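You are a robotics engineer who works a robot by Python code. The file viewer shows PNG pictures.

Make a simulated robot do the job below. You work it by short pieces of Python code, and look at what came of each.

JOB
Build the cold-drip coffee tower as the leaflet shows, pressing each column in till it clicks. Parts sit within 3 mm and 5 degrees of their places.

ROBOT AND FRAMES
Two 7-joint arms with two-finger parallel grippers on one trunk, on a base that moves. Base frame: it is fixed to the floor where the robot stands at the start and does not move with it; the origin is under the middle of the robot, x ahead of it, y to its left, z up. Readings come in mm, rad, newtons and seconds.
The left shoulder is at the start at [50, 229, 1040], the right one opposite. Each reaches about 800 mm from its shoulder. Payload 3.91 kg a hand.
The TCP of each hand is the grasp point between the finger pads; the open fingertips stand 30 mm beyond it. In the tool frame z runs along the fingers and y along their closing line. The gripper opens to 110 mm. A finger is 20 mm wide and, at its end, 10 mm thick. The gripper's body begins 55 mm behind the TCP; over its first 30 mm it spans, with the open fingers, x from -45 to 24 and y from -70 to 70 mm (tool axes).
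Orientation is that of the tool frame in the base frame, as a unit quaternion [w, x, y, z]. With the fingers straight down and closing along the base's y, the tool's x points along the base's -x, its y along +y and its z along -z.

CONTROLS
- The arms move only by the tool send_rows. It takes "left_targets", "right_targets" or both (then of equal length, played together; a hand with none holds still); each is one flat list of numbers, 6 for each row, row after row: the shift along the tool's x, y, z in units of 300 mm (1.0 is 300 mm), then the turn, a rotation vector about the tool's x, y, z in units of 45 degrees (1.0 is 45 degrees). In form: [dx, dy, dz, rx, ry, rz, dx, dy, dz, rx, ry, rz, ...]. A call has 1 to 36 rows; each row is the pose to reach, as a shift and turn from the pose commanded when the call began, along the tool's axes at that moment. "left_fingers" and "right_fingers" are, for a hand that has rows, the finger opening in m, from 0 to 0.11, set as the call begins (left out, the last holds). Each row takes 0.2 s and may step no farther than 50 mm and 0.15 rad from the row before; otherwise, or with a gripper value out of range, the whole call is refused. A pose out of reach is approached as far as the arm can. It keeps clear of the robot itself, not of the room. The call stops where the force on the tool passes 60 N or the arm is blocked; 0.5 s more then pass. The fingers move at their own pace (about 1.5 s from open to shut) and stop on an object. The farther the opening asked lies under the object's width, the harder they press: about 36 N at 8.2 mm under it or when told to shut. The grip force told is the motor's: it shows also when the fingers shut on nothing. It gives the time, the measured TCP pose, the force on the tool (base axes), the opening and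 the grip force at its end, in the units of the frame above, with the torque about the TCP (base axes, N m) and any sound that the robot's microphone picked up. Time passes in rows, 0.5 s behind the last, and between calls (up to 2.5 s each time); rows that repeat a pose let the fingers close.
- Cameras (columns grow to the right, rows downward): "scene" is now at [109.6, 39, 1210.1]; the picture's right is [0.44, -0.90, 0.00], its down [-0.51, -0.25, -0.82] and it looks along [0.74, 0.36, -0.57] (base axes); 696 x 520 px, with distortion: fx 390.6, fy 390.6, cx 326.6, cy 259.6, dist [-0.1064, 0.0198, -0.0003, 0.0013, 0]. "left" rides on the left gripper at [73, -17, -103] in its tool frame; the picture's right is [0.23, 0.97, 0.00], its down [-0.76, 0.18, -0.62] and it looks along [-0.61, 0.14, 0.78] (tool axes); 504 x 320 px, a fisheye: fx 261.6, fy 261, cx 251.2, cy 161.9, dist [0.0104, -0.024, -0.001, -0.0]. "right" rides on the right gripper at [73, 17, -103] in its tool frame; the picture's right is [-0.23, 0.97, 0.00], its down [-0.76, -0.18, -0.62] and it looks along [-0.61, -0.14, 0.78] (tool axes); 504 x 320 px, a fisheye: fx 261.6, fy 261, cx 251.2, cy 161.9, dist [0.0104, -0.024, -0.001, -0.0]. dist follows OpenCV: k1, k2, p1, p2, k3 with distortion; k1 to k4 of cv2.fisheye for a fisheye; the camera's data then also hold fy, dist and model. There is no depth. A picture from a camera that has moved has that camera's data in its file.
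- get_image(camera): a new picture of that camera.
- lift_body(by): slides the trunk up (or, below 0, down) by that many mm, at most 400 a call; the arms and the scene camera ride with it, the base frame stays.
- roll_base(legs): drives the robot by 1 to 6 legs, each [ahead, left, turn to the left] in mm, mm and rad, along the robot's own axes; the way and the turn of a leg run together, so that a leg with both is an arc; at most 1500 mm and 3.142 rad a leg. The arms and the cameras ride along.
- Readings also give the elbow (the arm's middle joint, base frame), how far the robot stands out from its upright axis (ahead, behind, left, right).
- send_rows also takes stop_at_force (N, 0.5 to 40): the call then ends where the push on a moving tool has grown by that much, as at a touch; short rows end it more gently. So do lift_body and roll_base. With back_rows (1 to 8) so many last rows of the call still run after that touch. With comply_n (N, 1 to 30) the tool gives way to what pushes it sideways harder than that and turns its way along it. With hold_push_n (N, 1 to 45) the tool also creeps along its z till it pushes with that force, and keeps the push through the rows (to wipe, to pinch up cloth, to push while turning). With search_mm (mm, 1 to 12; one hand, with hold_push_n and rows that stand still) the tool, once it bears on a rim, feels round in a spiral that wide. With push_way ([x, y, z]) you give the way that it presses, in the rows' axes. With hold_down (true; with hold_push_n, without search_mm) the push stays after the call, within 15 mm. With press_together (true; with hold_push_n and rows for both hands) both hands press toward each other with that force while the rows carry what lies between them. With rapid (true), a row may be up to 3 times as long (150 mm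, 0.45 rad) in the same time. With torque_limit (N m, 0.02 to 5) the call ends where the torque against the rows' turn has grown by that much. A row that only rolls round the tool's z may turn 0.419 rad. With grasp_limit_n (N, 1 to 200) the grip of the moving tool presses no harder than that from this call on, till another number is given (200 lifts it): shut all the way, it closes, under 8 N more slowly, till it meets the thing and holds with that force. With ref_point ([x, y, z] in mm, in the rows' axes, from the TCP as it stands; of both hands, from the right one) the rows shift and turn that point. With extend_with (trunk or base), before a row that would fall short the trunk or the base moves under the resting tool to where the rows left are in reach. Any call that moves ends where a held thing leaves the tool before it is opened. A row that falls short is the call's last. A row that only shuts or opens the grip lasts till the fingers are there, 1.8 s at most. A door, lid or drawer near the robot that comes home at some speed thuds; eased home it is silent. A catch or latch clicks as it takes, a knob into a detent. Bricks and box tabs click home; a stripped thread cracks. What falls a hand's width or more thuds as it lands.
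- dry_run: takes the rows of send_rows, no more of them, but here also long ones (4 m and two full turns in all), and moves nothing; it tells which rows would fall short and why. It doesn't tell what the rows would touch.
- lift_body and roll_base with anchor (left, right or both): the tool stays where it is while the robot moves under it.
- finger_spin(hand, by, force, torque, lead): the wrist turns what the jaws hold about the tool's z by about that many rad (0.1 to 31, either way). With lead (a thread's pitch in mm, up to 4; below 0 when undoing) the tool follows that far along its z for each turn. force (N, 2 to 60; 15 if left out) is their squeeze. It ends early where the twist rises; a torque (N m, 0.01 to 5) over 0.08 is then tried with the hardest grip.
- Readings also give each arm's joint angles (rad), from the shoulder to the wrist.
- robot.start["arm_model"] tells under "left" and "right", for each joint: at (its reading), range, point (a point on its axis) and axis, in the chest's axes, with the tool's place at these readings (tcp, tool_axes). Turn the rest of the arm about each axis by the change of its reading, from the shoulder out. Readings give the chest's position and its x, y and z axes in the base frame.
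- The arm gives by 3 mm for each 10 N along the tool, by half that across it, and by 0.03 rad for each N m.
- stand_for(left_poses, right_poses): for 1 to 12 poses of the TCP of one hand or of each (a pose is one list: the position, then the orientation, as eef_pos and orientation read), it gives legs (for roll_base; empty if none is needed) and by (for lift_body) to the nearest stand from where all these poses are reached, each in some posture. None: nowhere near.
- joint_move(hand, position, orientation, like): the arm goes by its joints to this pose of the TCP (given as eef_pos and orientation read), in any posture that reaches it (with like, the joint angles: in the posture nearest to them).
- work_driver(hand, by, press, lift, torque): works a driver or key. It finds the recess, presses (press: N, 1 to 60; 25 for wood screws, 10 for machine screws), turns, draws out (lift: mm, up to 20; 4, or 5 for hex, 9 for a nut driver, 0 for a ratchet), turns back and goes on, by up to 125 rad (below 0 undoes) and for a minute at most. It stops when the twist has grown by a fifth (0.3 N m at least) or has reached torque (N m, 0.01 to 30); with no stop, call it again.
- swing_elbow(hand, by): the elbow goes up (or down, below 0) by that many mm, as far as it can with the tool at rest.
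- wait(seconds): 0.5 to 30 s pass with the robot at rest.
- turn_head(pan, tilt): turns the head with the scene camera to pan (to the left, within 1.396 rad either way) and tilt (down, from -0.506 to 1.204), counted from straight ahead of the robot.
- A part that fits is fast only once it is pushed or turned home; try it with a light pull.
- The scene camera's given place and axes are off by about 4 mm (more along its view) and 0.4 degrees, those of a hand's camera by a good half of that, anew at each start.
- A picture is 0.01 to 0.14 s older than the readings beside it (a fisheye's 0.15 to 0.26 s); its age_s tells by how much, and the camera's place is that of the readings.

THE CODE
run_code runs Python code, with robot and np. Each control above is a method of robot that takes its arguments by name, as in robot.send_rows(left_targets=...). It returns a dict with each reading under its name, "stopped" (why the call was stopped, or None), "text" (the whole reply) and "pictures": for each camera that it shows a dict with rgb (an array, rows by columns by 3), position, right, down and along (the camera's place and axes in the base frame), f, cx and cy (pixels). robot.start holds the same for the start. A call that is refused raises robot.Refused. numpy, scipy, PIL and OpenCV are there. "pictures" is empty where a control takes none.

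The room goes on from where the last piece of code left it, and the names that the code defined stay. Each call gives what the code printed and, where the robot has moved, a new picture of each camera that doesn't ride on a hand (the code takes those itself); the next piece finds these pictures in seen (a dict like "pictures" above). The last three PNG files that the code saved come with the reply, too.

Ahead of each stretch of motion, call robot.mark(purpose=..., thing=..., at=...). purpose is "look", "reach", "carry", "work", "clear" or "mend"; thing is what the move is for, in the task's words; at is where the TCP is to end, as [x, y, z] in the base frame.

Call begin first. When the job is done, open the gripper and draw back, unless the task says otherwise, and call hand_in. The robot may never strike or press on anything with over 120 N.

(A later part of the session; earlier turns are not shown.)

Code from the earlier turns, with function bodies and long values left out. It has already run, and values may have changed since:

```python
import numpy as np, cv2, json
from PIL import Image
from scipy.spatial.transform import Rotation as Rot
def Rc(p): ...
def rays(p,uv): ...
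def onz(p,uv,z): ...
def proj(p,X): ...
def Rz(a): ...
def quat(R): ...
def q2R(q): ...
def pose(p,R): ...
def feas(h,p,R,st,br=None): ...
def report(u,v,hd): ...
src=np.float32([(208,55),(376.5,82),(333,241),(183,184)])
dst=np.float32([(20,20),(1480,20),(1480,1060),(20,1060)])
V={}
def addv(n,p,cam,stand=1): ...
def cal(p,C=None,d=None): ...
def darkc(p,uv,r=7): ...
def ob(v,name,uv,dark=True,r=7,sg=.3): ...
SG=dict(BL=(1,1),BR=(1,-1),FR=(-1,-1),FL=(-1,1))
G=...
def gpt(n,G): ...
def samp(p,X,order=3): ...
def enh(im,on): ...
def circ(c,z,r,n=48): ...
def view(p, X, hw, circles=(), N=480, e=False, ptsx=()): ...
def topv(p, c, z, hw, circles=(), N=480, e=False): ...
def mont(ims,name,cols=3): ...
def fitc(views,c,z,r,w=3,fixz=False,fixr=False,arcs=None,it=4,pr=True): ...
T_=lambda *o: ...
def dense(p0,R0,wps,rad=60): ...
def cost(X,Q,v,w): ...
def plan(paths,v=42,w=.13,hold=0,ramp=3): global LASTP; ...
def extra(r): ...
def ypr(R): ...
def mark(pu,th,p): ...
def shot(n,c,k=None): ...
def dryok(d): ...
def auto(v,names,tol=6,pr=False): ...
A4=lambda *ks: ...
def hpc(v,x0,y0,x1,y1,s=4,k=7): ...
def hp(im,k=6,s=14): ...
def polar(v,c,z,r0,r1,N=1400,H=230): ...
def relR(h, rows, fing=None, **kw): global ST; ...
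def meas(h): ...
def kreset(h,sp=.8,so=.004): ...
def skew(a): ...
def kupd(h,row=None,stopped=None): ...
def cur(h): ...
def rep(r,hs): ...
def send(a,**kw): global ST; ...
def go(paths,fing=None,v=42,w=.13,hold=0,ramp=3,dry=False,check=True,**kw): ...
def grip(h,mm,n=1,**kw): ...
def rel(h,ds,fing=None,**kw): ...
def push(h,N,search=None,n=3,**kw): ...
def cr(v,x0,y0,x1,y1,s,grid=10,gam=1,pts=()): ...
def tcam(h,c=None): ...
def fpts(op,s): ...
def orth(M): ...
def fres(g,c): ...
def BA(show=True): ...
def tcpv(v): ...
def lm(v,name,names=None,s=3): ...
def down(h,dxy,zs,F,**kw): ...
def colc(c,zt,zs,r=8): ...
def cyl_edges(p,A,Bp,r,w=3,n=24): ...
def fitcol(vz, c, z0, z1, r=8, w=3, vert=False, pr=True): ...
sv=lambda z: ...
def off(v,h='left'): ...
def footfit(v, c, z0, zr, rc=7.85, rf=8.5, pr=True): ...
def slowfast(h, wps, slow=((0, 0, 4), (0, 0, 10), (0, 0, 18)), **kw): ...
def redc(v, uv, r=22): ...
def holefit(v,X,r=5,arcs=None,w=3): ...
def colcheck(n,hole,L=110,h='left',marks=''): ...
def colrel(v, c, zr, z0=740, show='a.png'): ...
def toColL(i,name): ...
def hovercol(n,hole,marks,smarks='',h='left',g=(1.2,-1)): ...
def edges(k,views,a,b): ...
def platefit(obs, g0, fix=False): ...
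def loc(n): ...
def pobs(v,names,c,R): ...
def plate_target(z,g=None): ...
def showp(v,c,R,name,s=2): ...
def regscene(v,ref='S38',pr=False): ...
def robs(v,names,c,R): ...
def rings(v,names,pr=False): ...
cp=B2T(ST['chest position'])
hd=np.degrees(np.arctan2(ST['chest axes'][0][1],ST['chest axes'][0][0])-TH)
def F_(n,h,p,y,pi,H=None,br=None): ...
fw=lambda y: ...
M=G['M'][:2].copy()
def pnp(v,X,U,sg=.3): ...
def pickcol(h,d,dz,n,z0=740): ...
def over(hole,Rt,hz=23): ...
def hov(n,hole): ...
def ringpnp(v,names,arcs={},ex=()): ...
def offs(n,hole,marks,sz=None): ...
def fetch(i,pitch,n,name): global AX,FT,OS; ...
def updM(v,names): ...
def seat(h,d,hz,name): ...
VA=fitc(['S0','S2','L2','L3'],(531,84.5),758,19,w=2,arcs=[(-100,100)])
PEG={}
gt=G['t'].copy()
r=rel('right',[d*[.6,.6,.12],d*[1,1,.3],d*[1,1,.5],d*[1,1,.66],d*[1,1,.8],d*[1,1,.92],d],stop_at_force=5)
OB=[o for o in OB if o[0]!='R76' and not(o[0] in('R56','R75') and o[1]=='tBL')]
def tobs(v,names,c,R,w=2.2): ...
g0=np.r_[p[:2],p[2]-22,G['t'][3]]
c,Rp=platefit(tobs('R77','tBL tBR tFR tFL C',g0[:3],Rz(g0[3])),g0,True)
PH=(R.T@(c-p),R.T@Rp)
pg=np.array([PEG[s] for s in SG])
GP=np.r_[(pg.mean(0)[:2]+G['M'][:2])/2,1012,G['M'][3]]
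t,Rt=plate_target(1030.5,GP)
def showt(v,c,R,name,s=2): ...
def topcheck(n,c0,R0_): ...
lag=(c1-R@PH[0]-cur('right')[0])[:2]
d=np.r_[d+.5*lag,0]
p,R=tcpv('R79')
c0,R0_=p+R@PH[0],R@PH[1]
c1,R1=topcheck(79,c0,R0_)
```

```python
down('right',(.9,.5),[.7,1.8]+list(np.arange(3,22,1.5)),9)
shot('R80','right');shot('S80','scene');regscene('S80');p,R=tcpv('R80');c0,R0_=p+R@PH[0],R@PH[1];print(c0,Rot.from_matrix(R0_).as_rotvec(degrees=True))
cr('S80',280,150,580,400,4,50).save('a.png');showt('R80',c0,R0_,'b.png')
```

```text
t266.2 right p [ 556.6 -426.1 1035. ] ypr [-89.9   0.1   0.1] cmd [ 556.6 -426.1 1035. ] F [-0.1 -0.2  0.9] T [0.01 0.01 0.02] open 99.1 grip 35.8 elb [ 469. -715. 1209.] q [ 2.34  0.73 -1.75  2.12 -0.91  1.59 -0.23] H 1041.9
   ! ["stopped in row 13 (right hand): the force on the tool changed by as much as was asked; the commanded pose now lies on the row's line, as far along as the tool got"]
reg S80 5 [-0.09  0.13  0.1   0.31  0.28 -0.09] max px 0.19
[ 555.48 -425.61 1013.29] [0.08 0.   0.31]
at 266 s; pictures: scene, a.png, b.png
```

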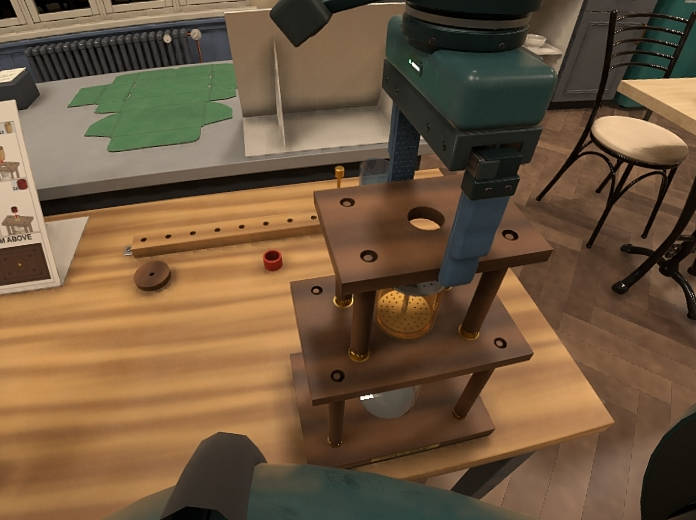

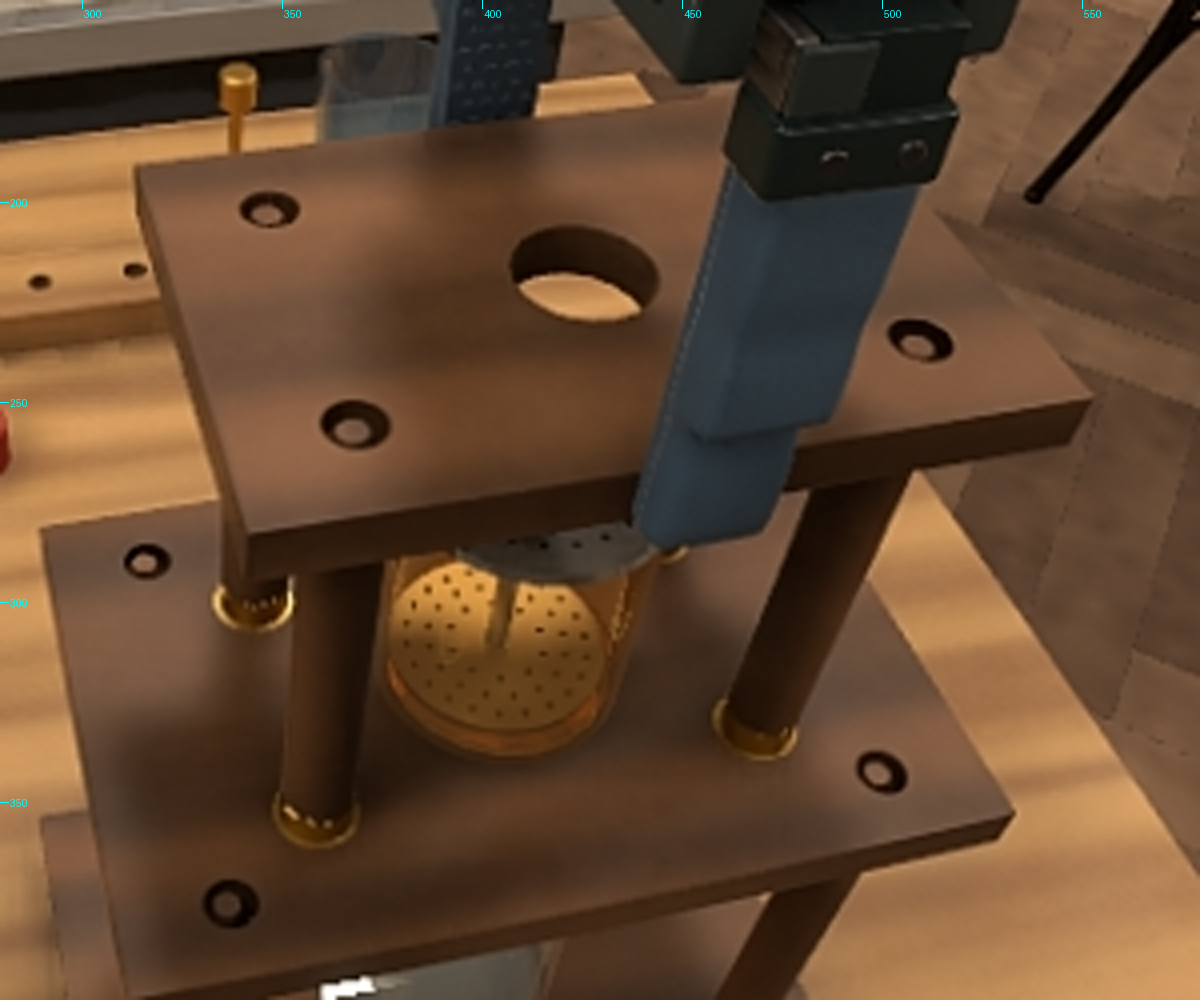

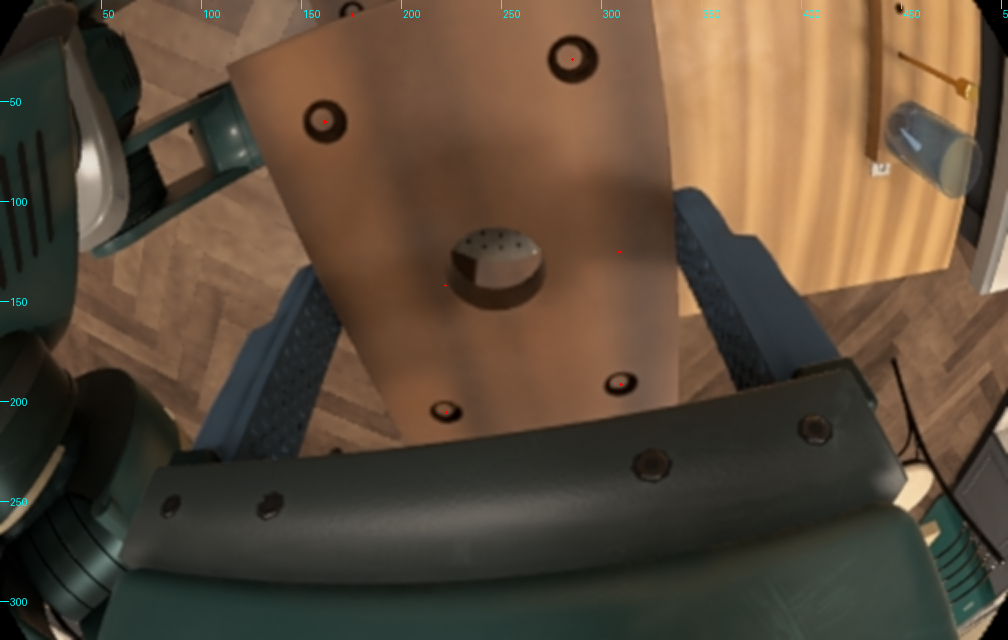

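```python
x=T_('S5',(376,165),'R78',(471,82.5),'R54',(382,167),'L39',(446,197));print(x)
RE=fitc(['S5','R78','R54','L39','R3'],x[0],x[0][2],28,w=3)
nd=T_('S5',(339.7,167.5),'L51',(81,108),'R78',(477.5,46.5),'L39',(471,166.5));print(nd);ND=nd[0]
print(T_('S5',(337.5,214),'L51',(120.5,42.5),'R78',(443.5,28),'L39',(439.5,125.5),'L22',(407,163)))
SE=fitc(['S5','L19','L20','L38','L17','L39'],onz(V['S5'],(272.5,256),738)[0],738,15,w=3,arcs=[(-100,100)])
LI=fitc(['S5','L35','L36','L38','S2'],G['lidh'],G['lidh'][2],30,w=3,arcs=[(-100,100)])
cs=[(RE,RE[2],RE[3]),(RE,752,RE[3]),(RE,740,12)]
mont([view(v,(*RE[:2],785),62,cs,e=True) for v in('S5','R3','L39','R78','L51','S0')],'a.png')
mont([view(v,(*SE[:2],730),25,[(SE,SE[2],SE[3]),(SE,720.3,SE[3]),(SE,SE[2],11)]) for v in('L38','L20','L22')]+[view(v,(*LI[:2],727),40,[(LI,LI[2],LI[3]),(LI,720.3,LI[3]),(LI,LI[2],3.5)]) for v in('L36','L17')]+[view('L71',(*ND[:2],795),65,[(ND,ND[2],8),(ND,ND[2]-14,8),(ND,740,2.5)])],'b.png')
```

```text
(array([ 913.92, -510.09,  830.74]), [array([-0.2,  0.3]), array([0.4, 0. ]), array([0.9, 0. ]), array([-1.4,  0.5])])
circle ['S5', 'R78', 'R54', 'L39', 'R3'] [ 912.82 -508.68  832.94   27.73] n 326 med 0.66
(array([ 908.5 , -443.68,  838.4 ]), [array([-0.6, -0.3]), array([0.3, 1. ]), array([-1.1,  0.6]), array([ 0.4, -0.2])])
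(array([ 908.94, -440.25,  741.16]), [array([-1.1, -1.1]), array([0.3, 0.4]), array([-0.9,  1. ]), array([-0.2, -0.2]), array([ 0.1, -0.4])])
circle ['S5', 'L19', 'L20', 'L38', 'L17', 'L39'] [ 823.01 -312.09  740.84   11.74] n 219 med 0.38
circle ['S5', 'L35', 'L36', 'L38', 'S2'] [ 827.93 -110.9   734.94   29.33] n 189 med 0.22
at 266 s; pictures: a.png, b.png
```

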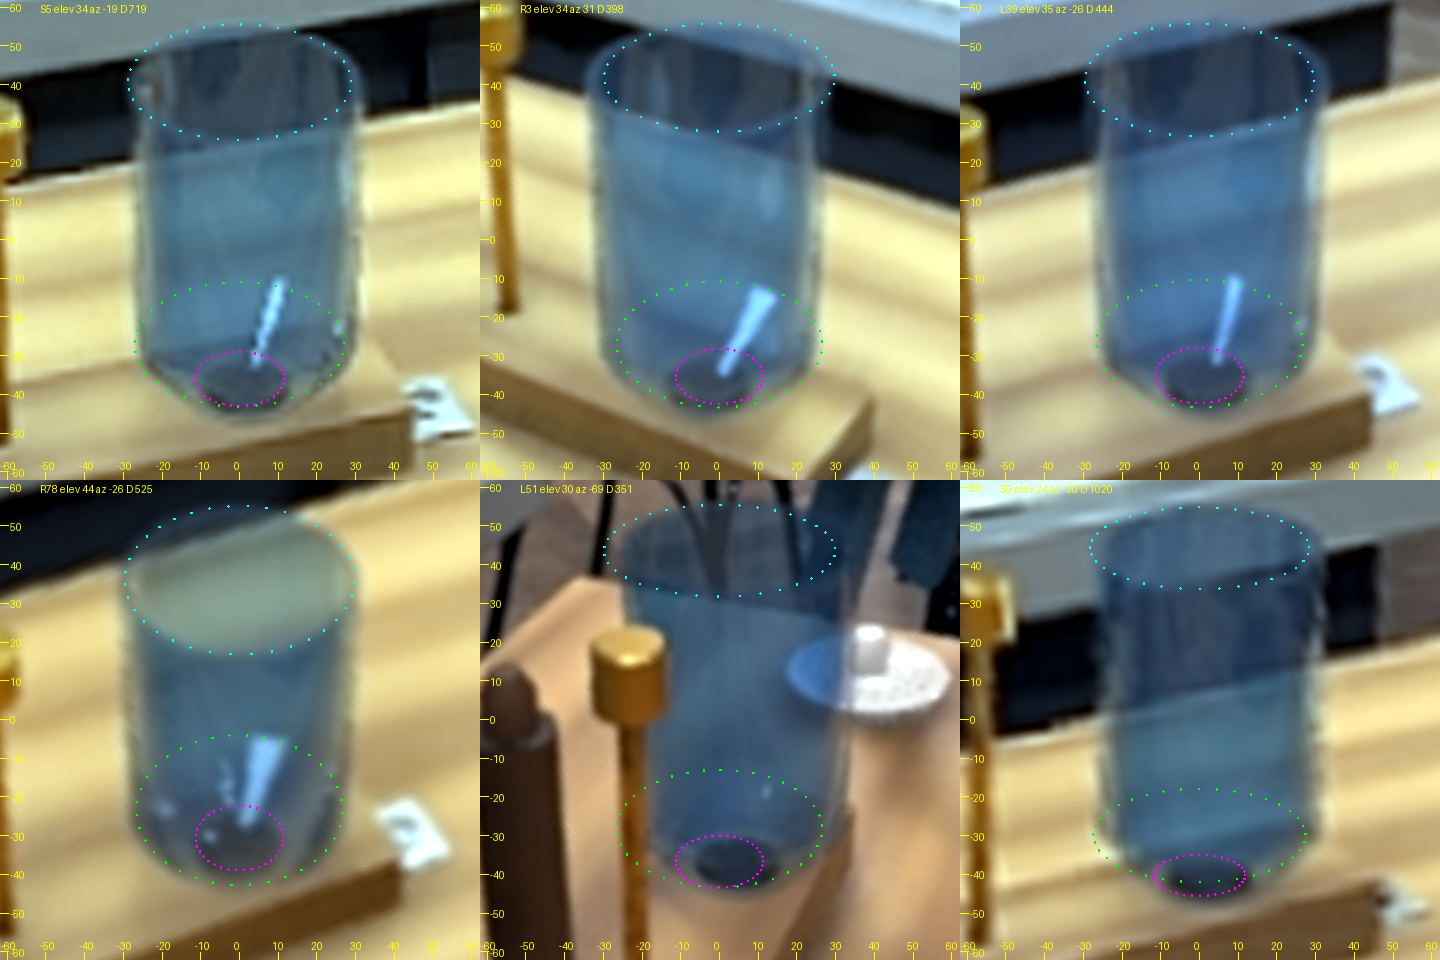

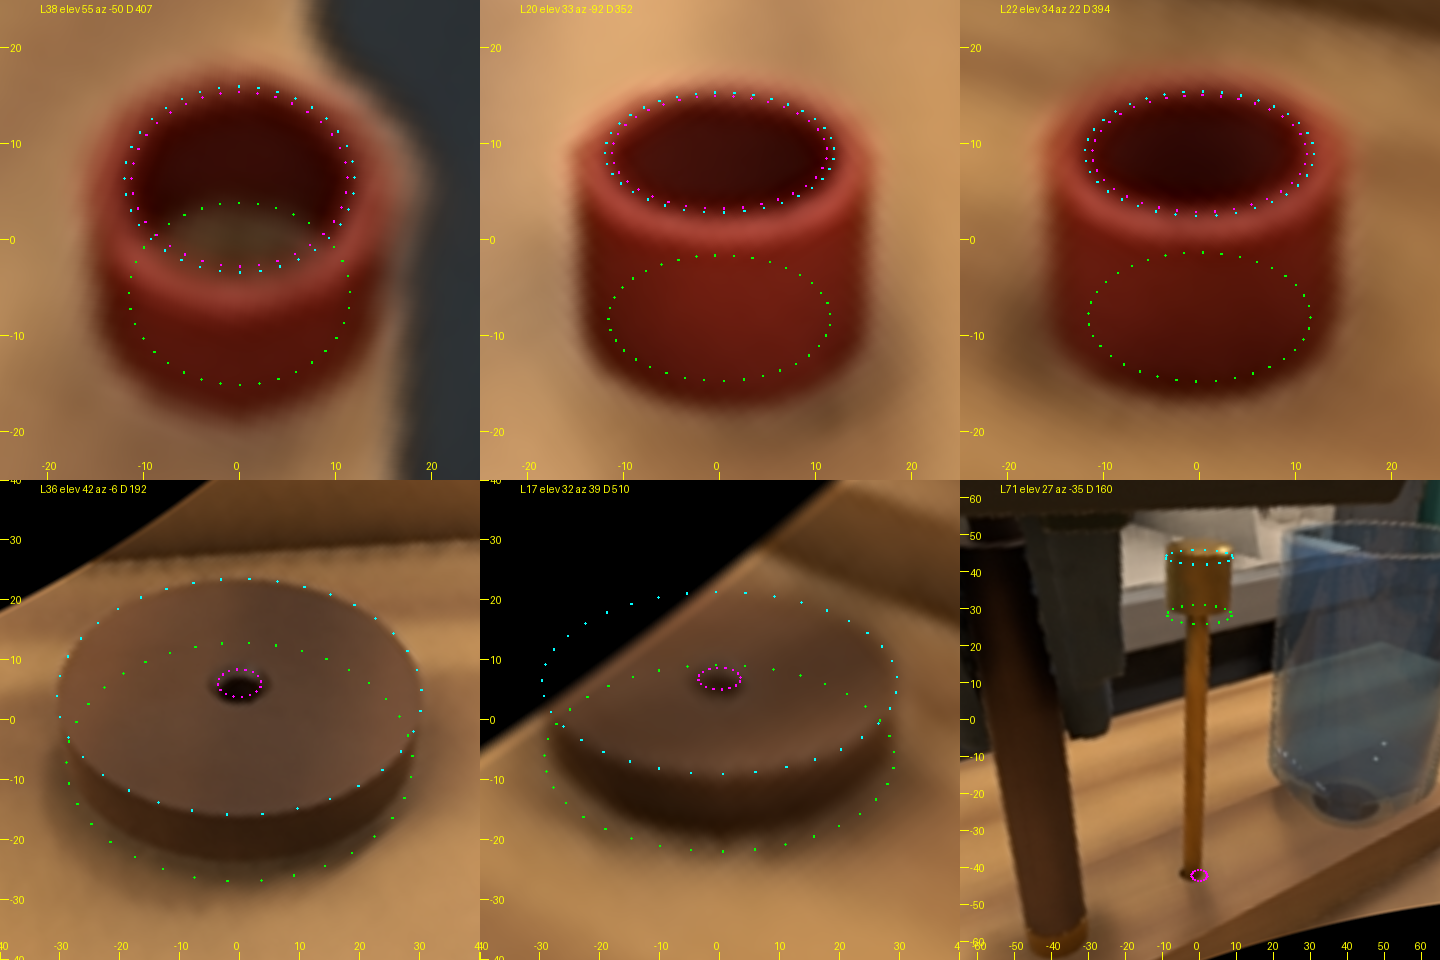

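```python
RE=fitcol({v:(765,820) for v in('S5','R3','L39','L51','S0')},(908,-509),750,832,r=28.5,w=3);RE=np.r_[(RE[:2]+RE[2:4])/2,832]
F_('res','right',(*RE[:2],815),20,25);F_('res','right',(*RE[:2],815),15,22)
F_('valve>','left',(*M,1085),-45,0);F_('seal','left',(*SE[:2],763),-30,0);F_('seal>','left',(*M,1100),-45,0);F_('lid','left',(*LI[:2],756),-45,0)
for H in(1150,1200,1260):
    for y in(-45,-75):F_('res>','right',(*M,1125),y,22,H);F_('ndl>','right',(*M,1290),y,28,H);F_('ndl>>','right',(*M,1165),y,28,H)
    F_('lid>','left',(*M,1190),-45,0,H);F_('ndl','right',(*ND[:2],855),10,28,H)
```

```text
col [ 907.22 -508.03  907.66 -509.     28.89] n 220 med 0.24
res right 20 25 None mg 0.08 psi 100 (15..120) (0, 1) q [ 1.57  0.57 -1.77  1.1  -1.57  0.97 -2.92] E [ 567. -669. 1038.]
res right 15 22 None mg 0.17 psi 100 (55..135) (0, 1) q [ 1.58  0.53 -1.77  1.06 -1.58  1.03 -2.84] E [ 573. -659. 1039.]
valve> left -45 0 None mg 0.25 psi 125 (90..160) (0, 0) q [ 2.32 -0.15 -1.6   1.32  2.33 -1.61  0.69] E [ 512. -130. 1248.]
seal left -30 0 None mg 0.26 psi 85 (10..145) (0, 0) q [ 1.4  -0.14 -1.56  0.6   1.44 -1.45  0.22] E [ 590. -126.  990.]
seal> left -45 0 None mg 0.24 psi 125 (90..155) (0, 0) q [ 2.34 -0.16 -1.59  1.28  2.34 -1.65  0.67] E [ 508. -131. 1252.]
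lid left -45 0 None mg 0.69 psi 105 (-20..140) (0, 0) q [ 1.54  0.4  -1.87  1.05  1.71 -1.29 -0.16] E [ 582.   41. 1027.]
res> right -45 22 1150 mg 0.26 psi 115 (100..155) (0, 1) q [ 2.3   0.58 -1.68  2.25 -1.17  1.72 -0.76] E [ 498. -675. 1328.]
ndl> right -45 28 1150 mg 0.13 psi 135 (130..145) (0, 1) q [ 2.78  0.47 -1.82  1.85 -0.92  1.88 -1.16] E [ 401. -646. 1414.]
ndl>> right -45 28 1150 mg 0.32 psi 130 (110..150) (0, 1) q [ 2.58  0.51 -1.84  2.19 -1.07  1.66 -0.87] E [ 449. -656. 1384.]
res> right -75 22 1150 mg 0.38 psi 130 (105..160) (0, 1) q [ 2.51  0.45 -1.96  2.13 -0.96  1.62 -0.42] E [ 471. -640. 1377.]
ndl> right -75 28 1150 mg 0.07 psi 150 (145..150) (0, 1) q [ 2.9   0.3  -2.09  1.71 -0.72  1.9  -0.85] E [ 376. -596. 1440.]
ndl>> right -75 28 1150 mg 0.30 psi 140 (120..160) (0, 1) q [ 2.67  0.36 -2.03  2.05 -0.87  1.68 -0.53] E [ 438. -614. 1409.]
lid> left -45 0 1150 mg 0.25 psi 120 (90..160) (0, 0) q [ 2.27 -0.15 -1.54  1.33  2.26 -1.65  0.73] E [ 523. -129. 1345.]
ndl right 10 28 1150 mg 0.54 psi 110 (25..140) (0, 1) q [ 1.53  0.38 -1.97  1.07 -1.72  0.78 -2.46] E [ 589. -617. 1131.]
res> right -45 22 1200 mg 0.18 psi 105 (95..160) (0, 1) q [ 2.03  0.58 -1.59  2.33 -1.35  1.79 -0.64] E [ 537. -674. 1320.]
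ndl> right -45 28 1200 mg 0.23 psi 135 (120..145) (0, 1) q [ 2.74  0.5  -1.85  2.   -0.94  1.76 -1.06] E [ 410. -652. 1457.]
ndl>> right -45 28 1200 mg 0.22 psi 115 (105..155) (0, 1) q [ 2.25  0.53 -1.66  2.29 -1.26  1.79 -0.67] E [ 513. -660. 1372.]
res> right -75 22 1200 mg 0.31 psi 120 (100..170) (0, 1) q [ 2.27  0.48 -1.87  2.2  -1.13  1.65 -0.27] E [ 516. -647. 1378.]
ndl> right -75 28 1200 mg 0.16 psi 145 (130..155) (0, 1) q [ 2.81  0.34 -2.05  1.86 -0.77  1.82 -0.71] E [ 401. -609. 1479.]
ndl>> right -75 28 1200 mg 0.38 psi 135 (110..165) (0, 1) q [ 2.53  0.37 -2.01  2.14 -0.98  1.62 -0.39] E [ 472. -615. 1437.]
lid> left -45 0 1200 mg 0.26 psi 115 (80..160) (0, 0) q [ 2.15 -0.14 -1.54  1.45  2.14 -1.58  0.81] E [ 545. -126. 1366.]
ndl right 10 28 1200 mg 0.52 psi 110 (30..140) (0, 1) q [ 1.43  0.33 -1.98  0.96 -1.74  0.71 -2.48] E [ 589. -604. 1150.]
res> right -45 22 1260 mg 0.12 psi 95 (90..170) (0, 1) q [ 1.74  0.57 -1.55  2.39 -1.59  1.87 -0.56] E [ 563. -671. 1306.]
ndl> right -45 28 1260 mg 0.31 psi 130 (110..150) (0, 1) q [ 2.6   0.51 -1.82  2.16 -1.05  1.7  -0.9 ] E [ 444. -657. 1496.]
ndl>> right -45 28 1260 mg 0.14 psi 105 (100..170) (0, 1) q [ 1.97  0.51 -1.62  2.38 -1.46  1.85 -0.54] E [ 553. -655. 1368.]
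res> right -75 22 1260 mg 0.26 psi 110 (95..170) (0, 1) q [ 2.    0.49 -1.81  2.26 -1.35  1.69 -0.13] E [ 554. -649. 1372.]
ndl> right -75 28 1260 mg 0.28 psi 140 (120..155) (0, 1) q [ 2.68  0.37 -2.02  2.01 -0.85  1.72 -0.56] E [ 433. -616. 1522.]
ndl>> right -75 28 1260 mg 0.30 psi 120 (105..170) (0, 1) q [ 2.2   0.41 -1.88  2.21 -1.2   1.7  -0.18] E [ 535. -625. 1427.]
lid> left -45 0 1260 mg 0.26 psi 110 (75..160) (0, 0) q [ 2.   -0.14 -1.57  1.55  2.   -1.52  0.88] E [ 567. -125. 1387.]
ndl right 10 28 1260 mg 0.44 psi 115 (35..140) (0, 1) q [ 1.32  0.23 -2.06  0.76 -1.64  0.58 -2.56] E [ 588. -574. 1176.]
at 266 s; pictures: none, as the robot has not moved
```

```python
shot('S81','scene');regscene('S81');shot('L81','left')
Image.fromarray(V['S81']['rgb']).resize((1392,1040),Image.BICUBIC).save('a.png')
Image.fromarray(V['L81']['rgb']).resize((1512,960),Image.BICUBIC).save('b.png')
print(cur('left'),meas('left'),tcpv('L81'),V['L75']['d'])
print(cur('right'),meas('right'))
print(VA,SE,RE,LI,ND,cp,hd)
```

```text
reg S81 5 [ 0.05  0.19  0.15  0.39  0.15 -0.06] max px 0.18
(array([531.78,  85.55, 805.68]), array([[-0.87,  0.5 ,  0.  ],
       [ 0.5 ,  0.87,  0.  ],
       [ 0.  ,  0.  , -1.  ]])) (array([532.33,  87.09, 806.4 ]), array([[-0.87,  0.5 ,  0.  ],
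       [ 0.5 ,  0.87,  0.  ],
       [ 0.  ,  0.  , -1.  ]])) (array([531.61,  86.99, 805.82]), array([[-0.87,  0.5 ,  0.  ],
       [ 0.5 ,  0.87,  0.  ],
       [-0.  ,  0.  , -1.  ]])) [0. 0. 0. 0. 0. 0.]
(array([ 556.6 , -426.15, 1035.  ]), array([[-0.01,  1.  ,  0.  ],
       [ 1.  ,  0.01, -0.  ],
       [-0.  ,  0.  , -1.  ]])) (array([ 556.6 , -426.15, 1035.  ]), array([[-0.,  1.,  0.],
       [ 1.,  0., -0.],
       [-0.,  0., -1.]]))
[531.22  84.68 757.66  18.36] [ 823.01 -312.09  740.84   11.74] [ 907.44 -508.52  832.  ] [ 827.93 -110.9   734.94   29.33] [ 908.5  -443.68  838.4 ] [ 241.86 -293.79 1041.7 ] 0.5020465922011772
at 266 s; pictures: a.png, b.png
```

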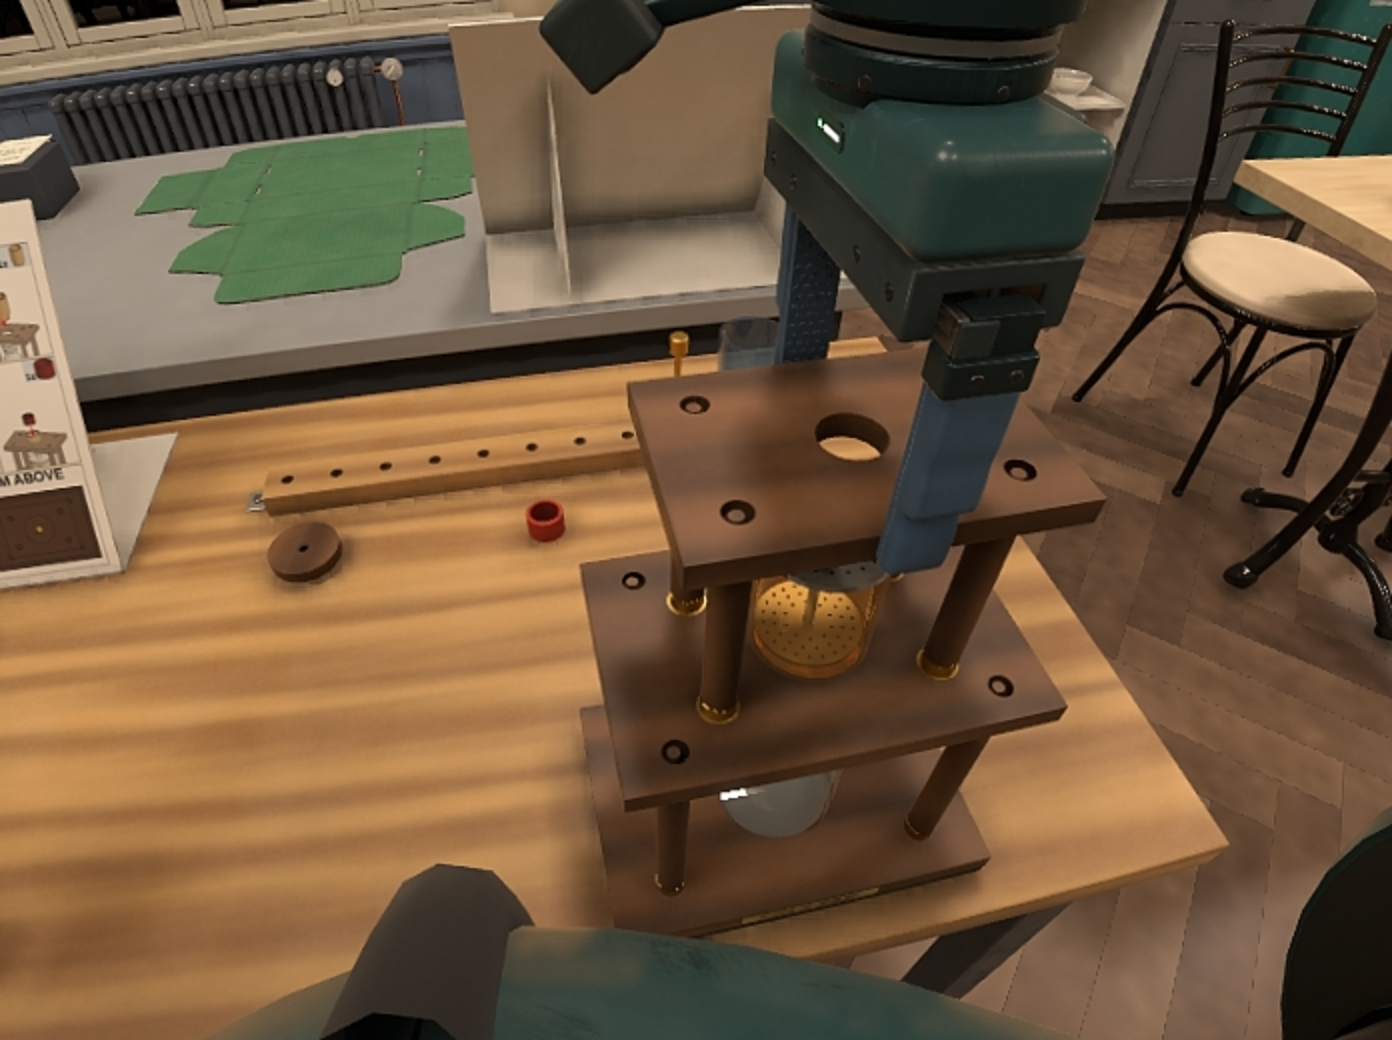

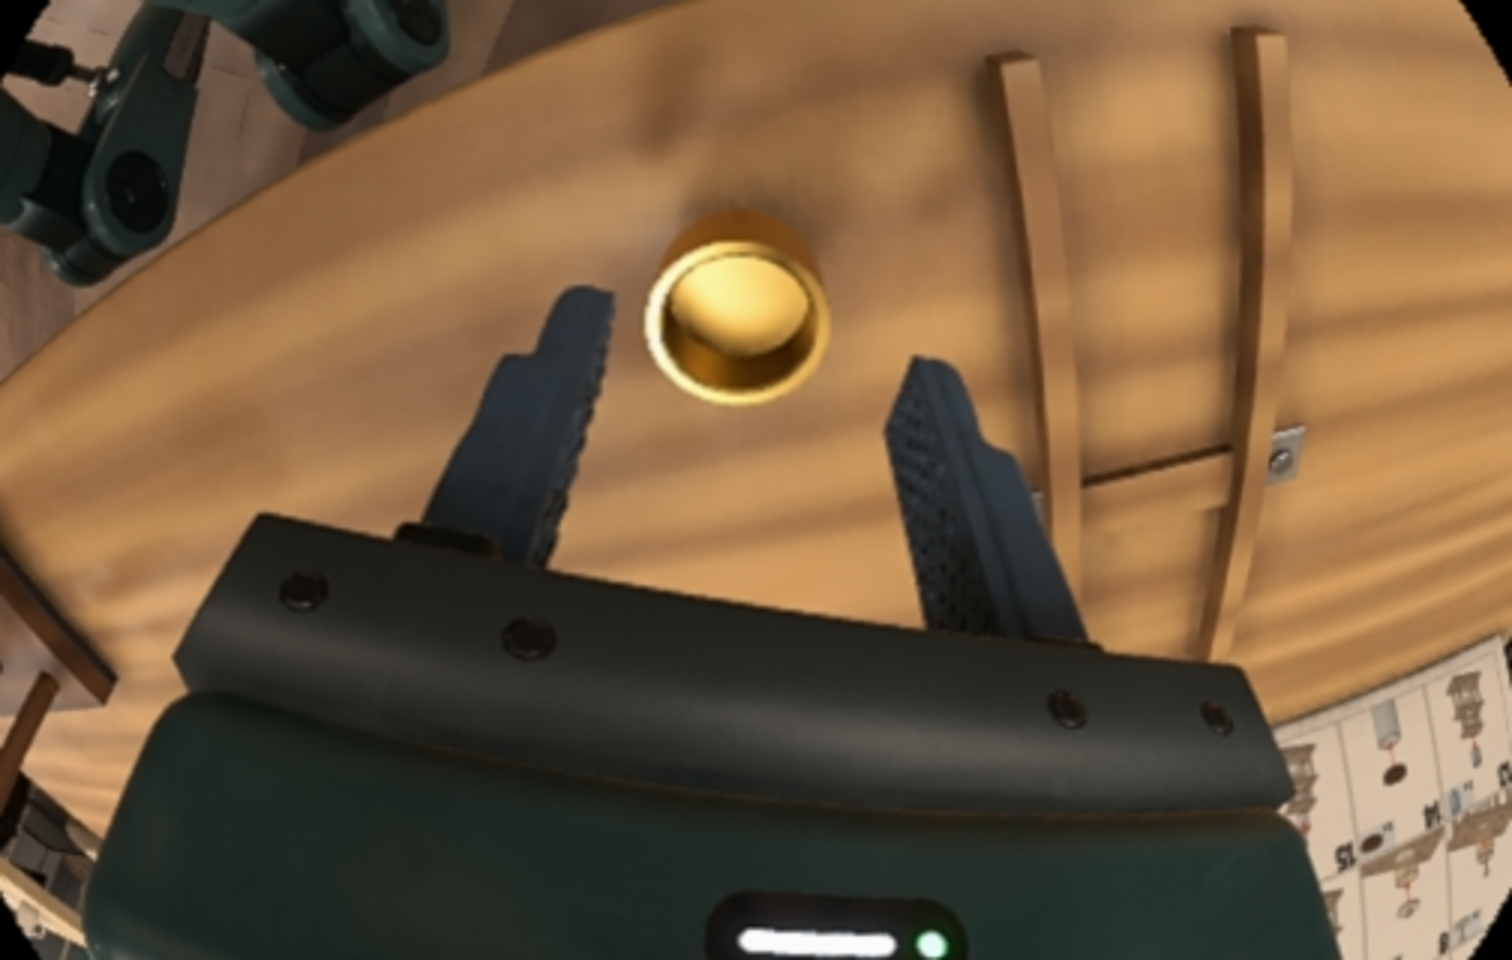

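```python
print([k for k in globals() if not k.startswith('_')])
import os;print([f for f in os.listdir('.')])
Xl=onz(V['S81'],(55,286),720)[0];print(Xl)
```

```text
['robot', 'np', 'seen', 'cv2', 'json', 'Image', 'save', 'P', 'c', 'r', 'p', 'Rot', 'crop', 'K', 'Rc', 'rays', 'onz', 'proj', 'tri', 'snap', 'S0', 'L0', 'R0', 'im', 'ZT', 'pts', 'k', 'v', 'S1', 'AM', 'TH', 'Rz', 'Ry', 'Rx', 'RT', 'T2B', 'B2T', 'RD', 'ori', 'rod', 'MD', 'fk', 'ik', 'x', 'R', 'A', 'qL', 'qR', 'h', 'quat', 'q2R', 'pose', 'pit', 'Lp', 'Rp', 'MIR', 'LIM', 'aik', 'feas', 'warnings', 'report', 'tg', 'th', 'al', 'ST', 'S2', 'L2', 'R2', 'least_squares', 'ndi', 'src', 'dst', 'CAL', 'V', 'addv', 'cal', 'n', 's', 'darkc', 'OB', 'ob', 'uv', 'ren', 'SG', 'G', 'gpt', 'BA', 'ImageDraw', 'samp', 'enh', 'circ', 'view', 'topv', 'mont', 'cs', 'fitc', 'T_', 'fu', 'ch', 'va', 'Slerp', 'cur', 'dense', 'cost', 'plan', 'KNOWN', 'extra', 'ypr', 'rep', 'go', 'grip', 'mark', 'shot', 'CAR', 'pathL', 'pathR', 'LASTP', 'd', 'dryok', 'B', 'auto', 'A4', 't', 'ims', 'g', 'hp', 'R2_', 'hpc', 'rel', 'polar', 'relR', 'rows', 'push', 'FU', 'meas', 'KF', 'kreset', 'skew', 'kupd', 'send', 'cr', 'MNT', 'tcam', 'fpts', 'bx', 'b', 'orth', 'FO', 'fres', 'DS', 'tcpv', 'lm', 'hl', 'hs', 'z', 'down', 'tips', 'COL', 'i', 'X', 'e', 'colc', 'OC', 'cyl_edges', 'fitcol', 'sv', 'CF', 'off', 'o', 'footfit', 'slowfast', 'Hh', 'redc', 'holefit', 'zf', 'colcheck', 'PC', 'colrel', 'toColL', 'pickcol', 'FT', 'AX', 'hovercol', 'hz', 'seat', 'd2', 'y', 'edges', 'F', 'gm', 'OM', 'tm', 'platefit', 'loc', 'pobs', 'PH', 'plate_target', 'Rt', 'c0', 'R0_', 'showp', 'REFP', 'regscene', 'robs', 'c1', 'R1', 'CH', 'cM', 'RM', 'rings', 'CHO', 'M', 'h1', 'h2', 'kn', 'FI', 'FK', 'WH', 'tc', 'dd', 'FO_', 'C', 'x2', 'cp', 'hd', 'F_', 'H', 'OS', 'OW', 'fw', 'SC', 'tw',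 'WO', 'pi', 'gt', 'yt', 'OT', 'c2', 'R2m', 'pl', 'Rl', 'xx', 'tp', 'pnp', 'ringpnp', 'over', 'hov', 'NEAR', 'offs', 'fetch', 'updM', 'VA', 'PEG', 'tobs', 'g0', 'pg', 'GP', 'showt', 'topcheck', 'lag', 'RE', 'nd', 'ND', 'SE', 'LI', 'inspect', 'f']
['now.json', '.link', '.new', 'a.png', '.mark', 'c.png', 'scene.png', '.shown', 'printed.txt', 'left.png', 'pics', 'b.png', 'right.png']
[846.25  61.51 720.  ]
at 266 s; pictures: none, as the robot has not moved
```

```python
Xl=np.array([860,170,850.])
L=[]
for k,p in V.items():
    uv=proj(p,Xl)[0];H_,W_=p['rgb'].shape[:2];d=Xl-p['position']
    if 30<uv[0]<W_-30 and 30<uv[1]<H_-30 and d@p['along']>0: L.append((round(np.linalg.norm(d)/p['f'],2),k,np.round(uv)))
print(sorted(L,key=lambda x:x[0])[:15]);print(src,dst)
```

```text
[(np.float64(0.67), 'L15', array([425., 284.])), (np.float64(1.26), 'L42', array([445., 256.])), (np.float64(1.63), 'L0', array([328., 289.])), (np.float64(1.92), 'S2', array([281., 164.])), (np.float64(1.92), 'S3', array([281., 163.])), (np.float64(1.92), 'S4', array([281., 163.])), (np.float64(2.19), 'S0', array([151., 209.]))]
[[208.   55. ]
 [376.5  82. ]
 [333.  241. ]
 [183.  184. ]] [[  20.   20.]
 [1480.   20.]
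 [1480. 1060.]
 [  20. 1060.]]
at 266 s; pictures: none, as the robot has not moved
```

```python
p=V['S2']
def nrm(p,uv):
    d=rays(p,uv)@Rc(p);return d[:,:2]/d[:,2:]
Hm=cv2.getPerspectiveTransform(dst.astype(np.float32),nrm(p,src).astype(np.float32))
xs,ys=np.meshgrid(np.arange(1500),np.arange(1080));q=np.stack([xs,ys,np.ones_like(xs)],-1)@Hm.T;q=q/q[...,2:]
Xw=p['position']+500*q@Rc(p).T
enh(samp(p,Xw),False).save('a.png')
Image.fromarray(V['L42']['rgb']).resize((1512,960),Image.BICUBIC).rotate(180).save('b.png')
Image.fromarray(V['L15']['rgb']).resize((1512,960),Image.BICUBIC).rotate(180).save('c.png')
```

```text
at 266 s; pictures: a.png, b.png, c.png
```

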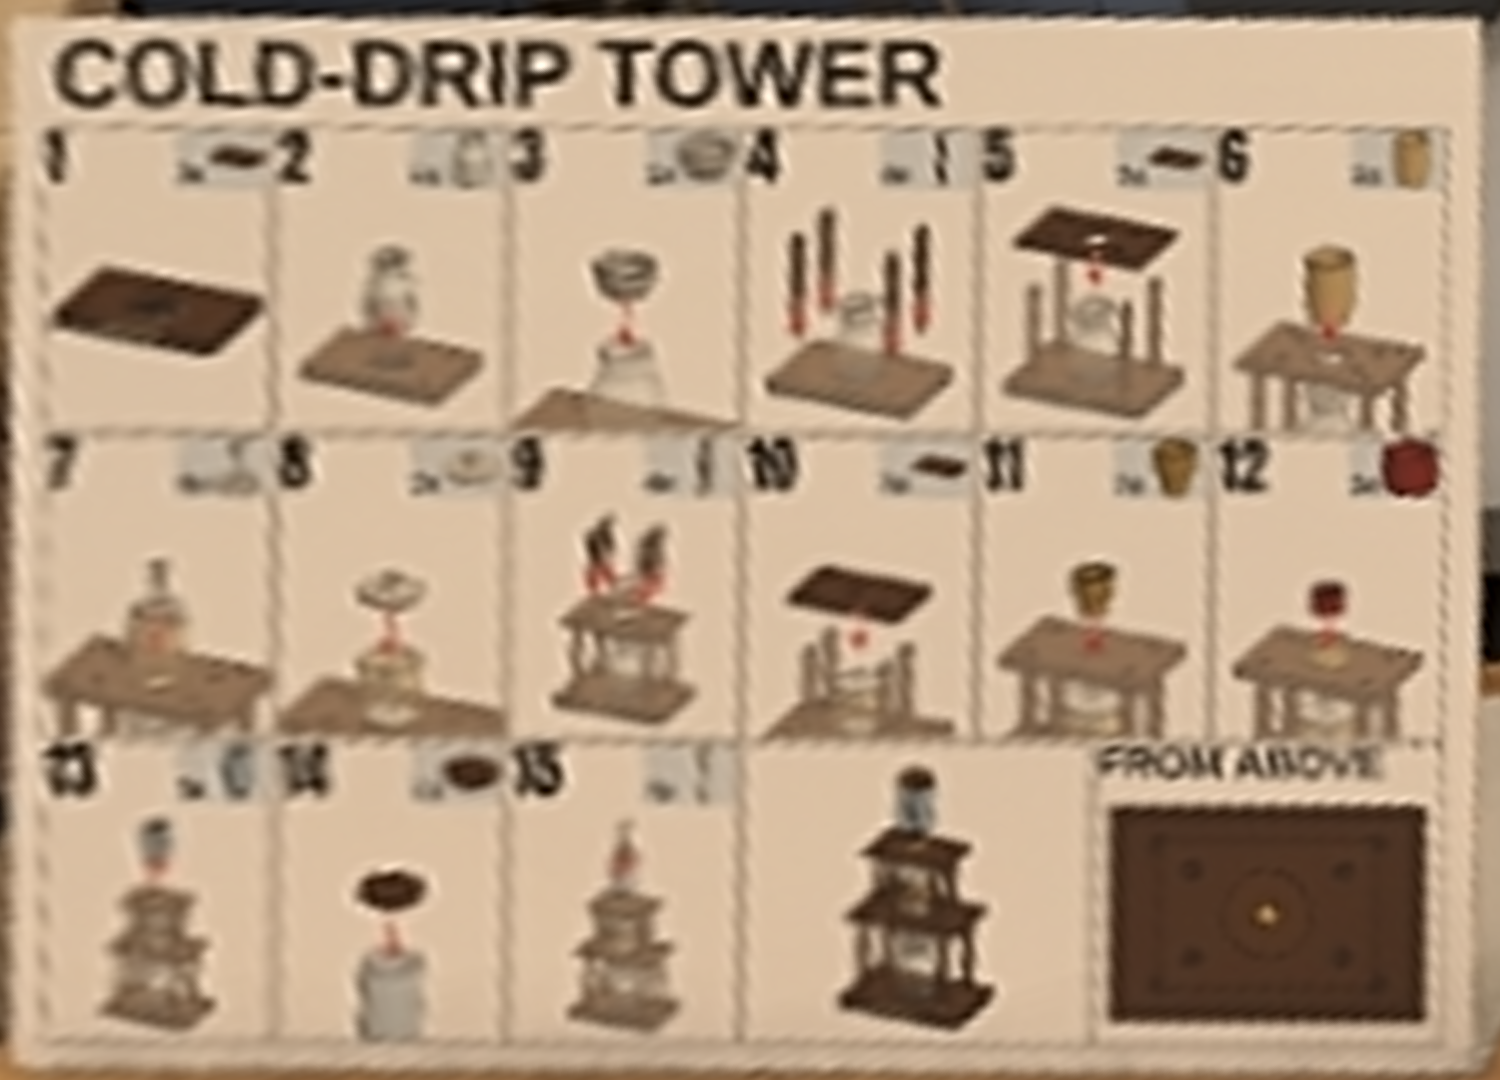

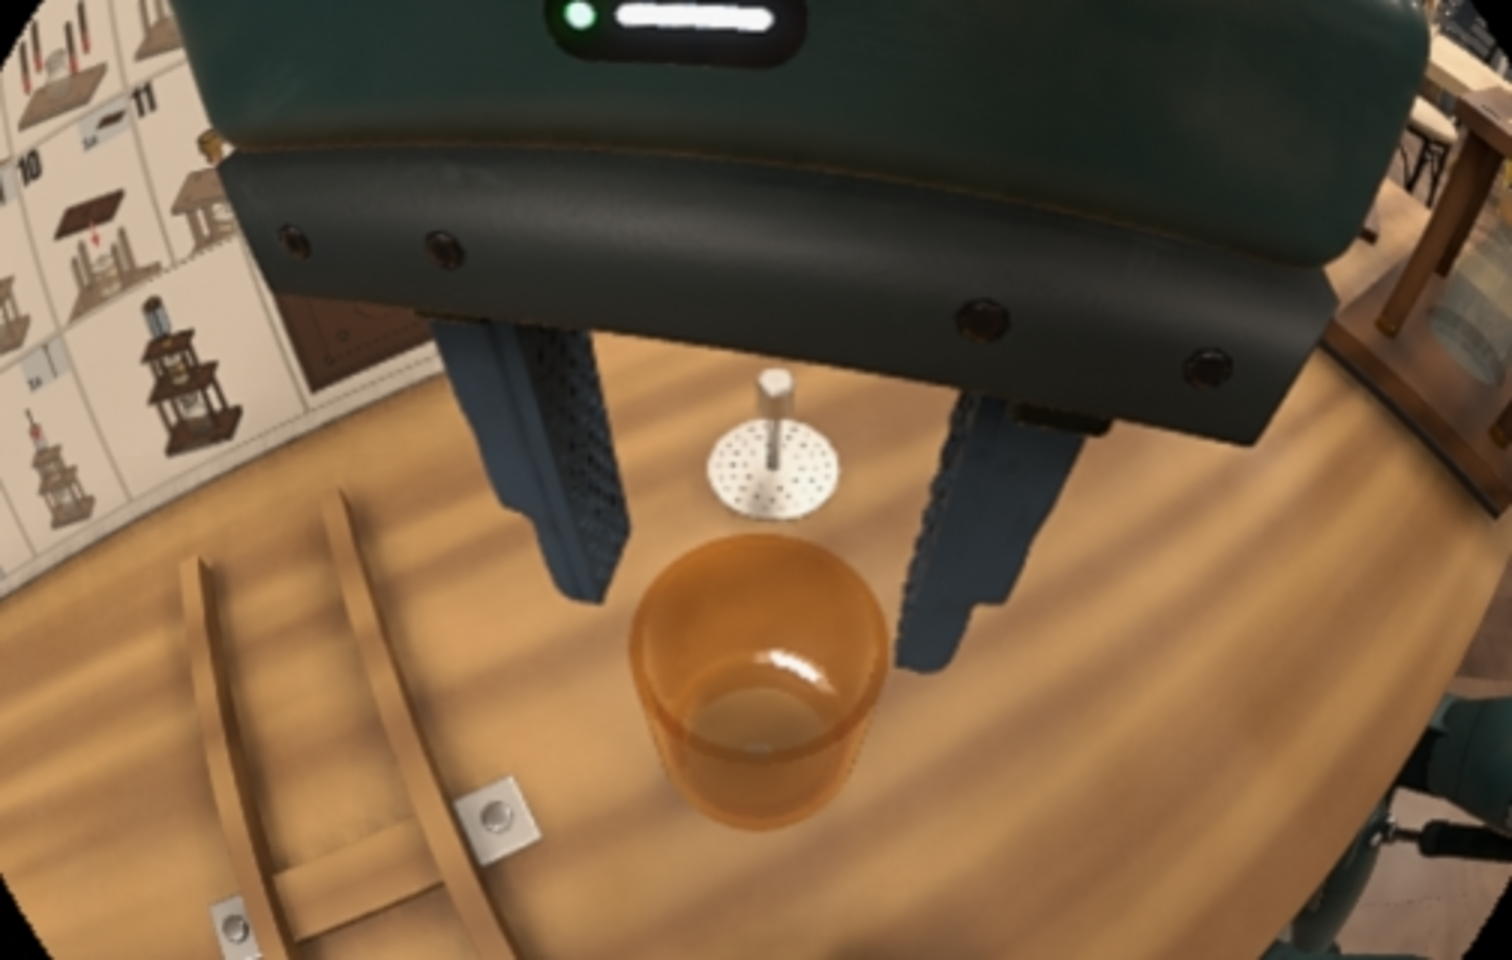

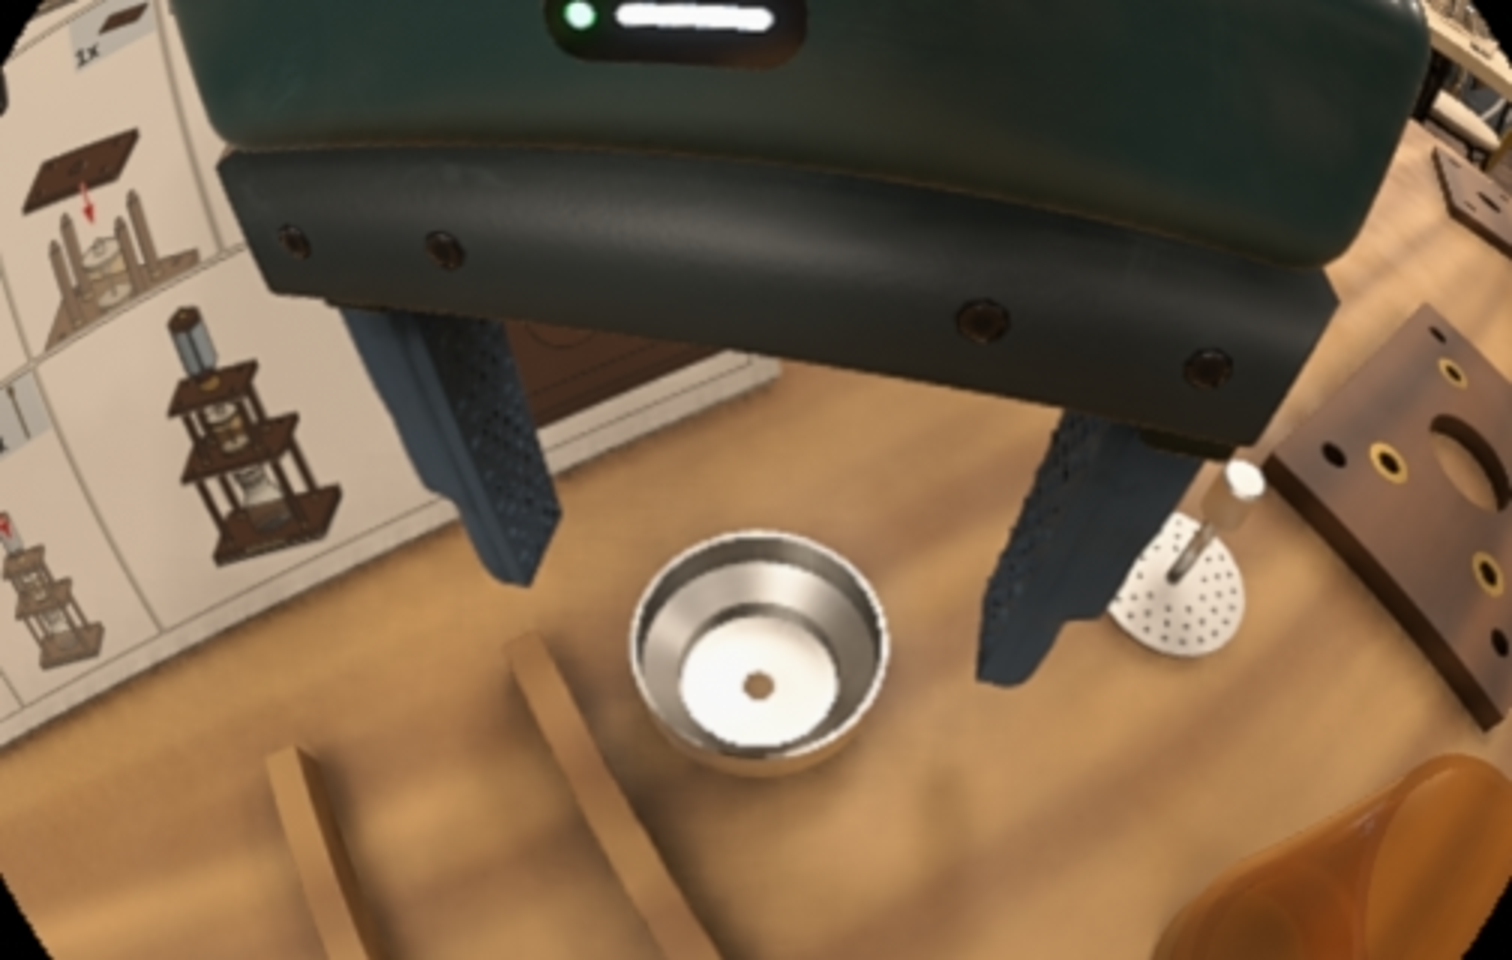

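```python
x=fitc(['L81'],(531.3,83),758,19,w=2,fixz=True);x2_=fitc(['L81'],(531.3,83),758,16,w=1.8,fixz=True)
mark('clear','top plate',(556.6,-426.1,1035))
grip('right',110)
mark('reach','brass valve',(531.3,83.2,770))
pL,RL=cur('left');pR,RR=cur('right')
go({'left':[(pL+[-.3,-2.8,-14],RL,3),(pL+[-.3,-2.8,-34.5],RL,0)],'right':[(pR+[0,0,55],RR,0)]},v=14)
shot('L82','left');shot('R82','right');shot('S82','scene');regscene('S82')
print(tcpv('L82')[0]);x=fitc(['L82'],(531.3,83),758,19,w=2,fixz=True)
mont([view('L82',(531.3,83,750),45,[(x,758,19)]),view('S82',(556,-426,1000),100),view('R82',(556,-426,1013),100)],'a.png')
```

```text
circle ['L81'] [529.75  82.04 758.    18.55] n 69 med 0.32
circle ['L81'] [531.56  82.69 758.    16.92] n 71 med 0.22
t266.7 right p [ 556.6 -426.1 1035. ] ypr [-89.9   0.1   0.1] cmd [ 556.6 -426.1 1035. ] F [ 0.6 -0.2  0.7] T [ 0.   -0.01 -0.02] open 109.7 grip 0.2 elb [ 469. -715. 1209.] q [ 2.34  0.73 -1.75  2.12 -0.91  1.59 -0.23] H 1041.9
t268.4 left p [531.6  84.  770.7] ypr [-30.  -0.   0.] cmd [531.5  83.1 771.1] F [-0.  -0.5 -0.6] T [ 0.   -0.01 -0.02] open 57.6 grip 0.0 elb [ 289.  248. 1037.] q [ 1.52  1.62 -1.84  2.27  1.37 -1.33  0.13] H 1042.0
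t268.4 right p [ 556.5 -425.4 1090.2] ypr [-89.9   0.1   0.1] cmd [ 556.6 -425.8 1090.1] F [ 0.6  0.6 -0.2] T [ 0.02 -0.03  0.  ] open 109.7 grip 0.1 elb [ 465. -707. 1224.] q [ 2.4   0.7  -1.68  1.98 -0.82  1.72 -0.27] H 1042.0
reg S82 6 [ 0.09 -0.12  0.17 -0.12  0.13  0.04] max px 0.20
[531.19  83.44 772.01]
circle ['L82'] [530.25  84.34 758.    18.57] n 65 med 0.34
at 268 s; pictures: scene, a.png
```

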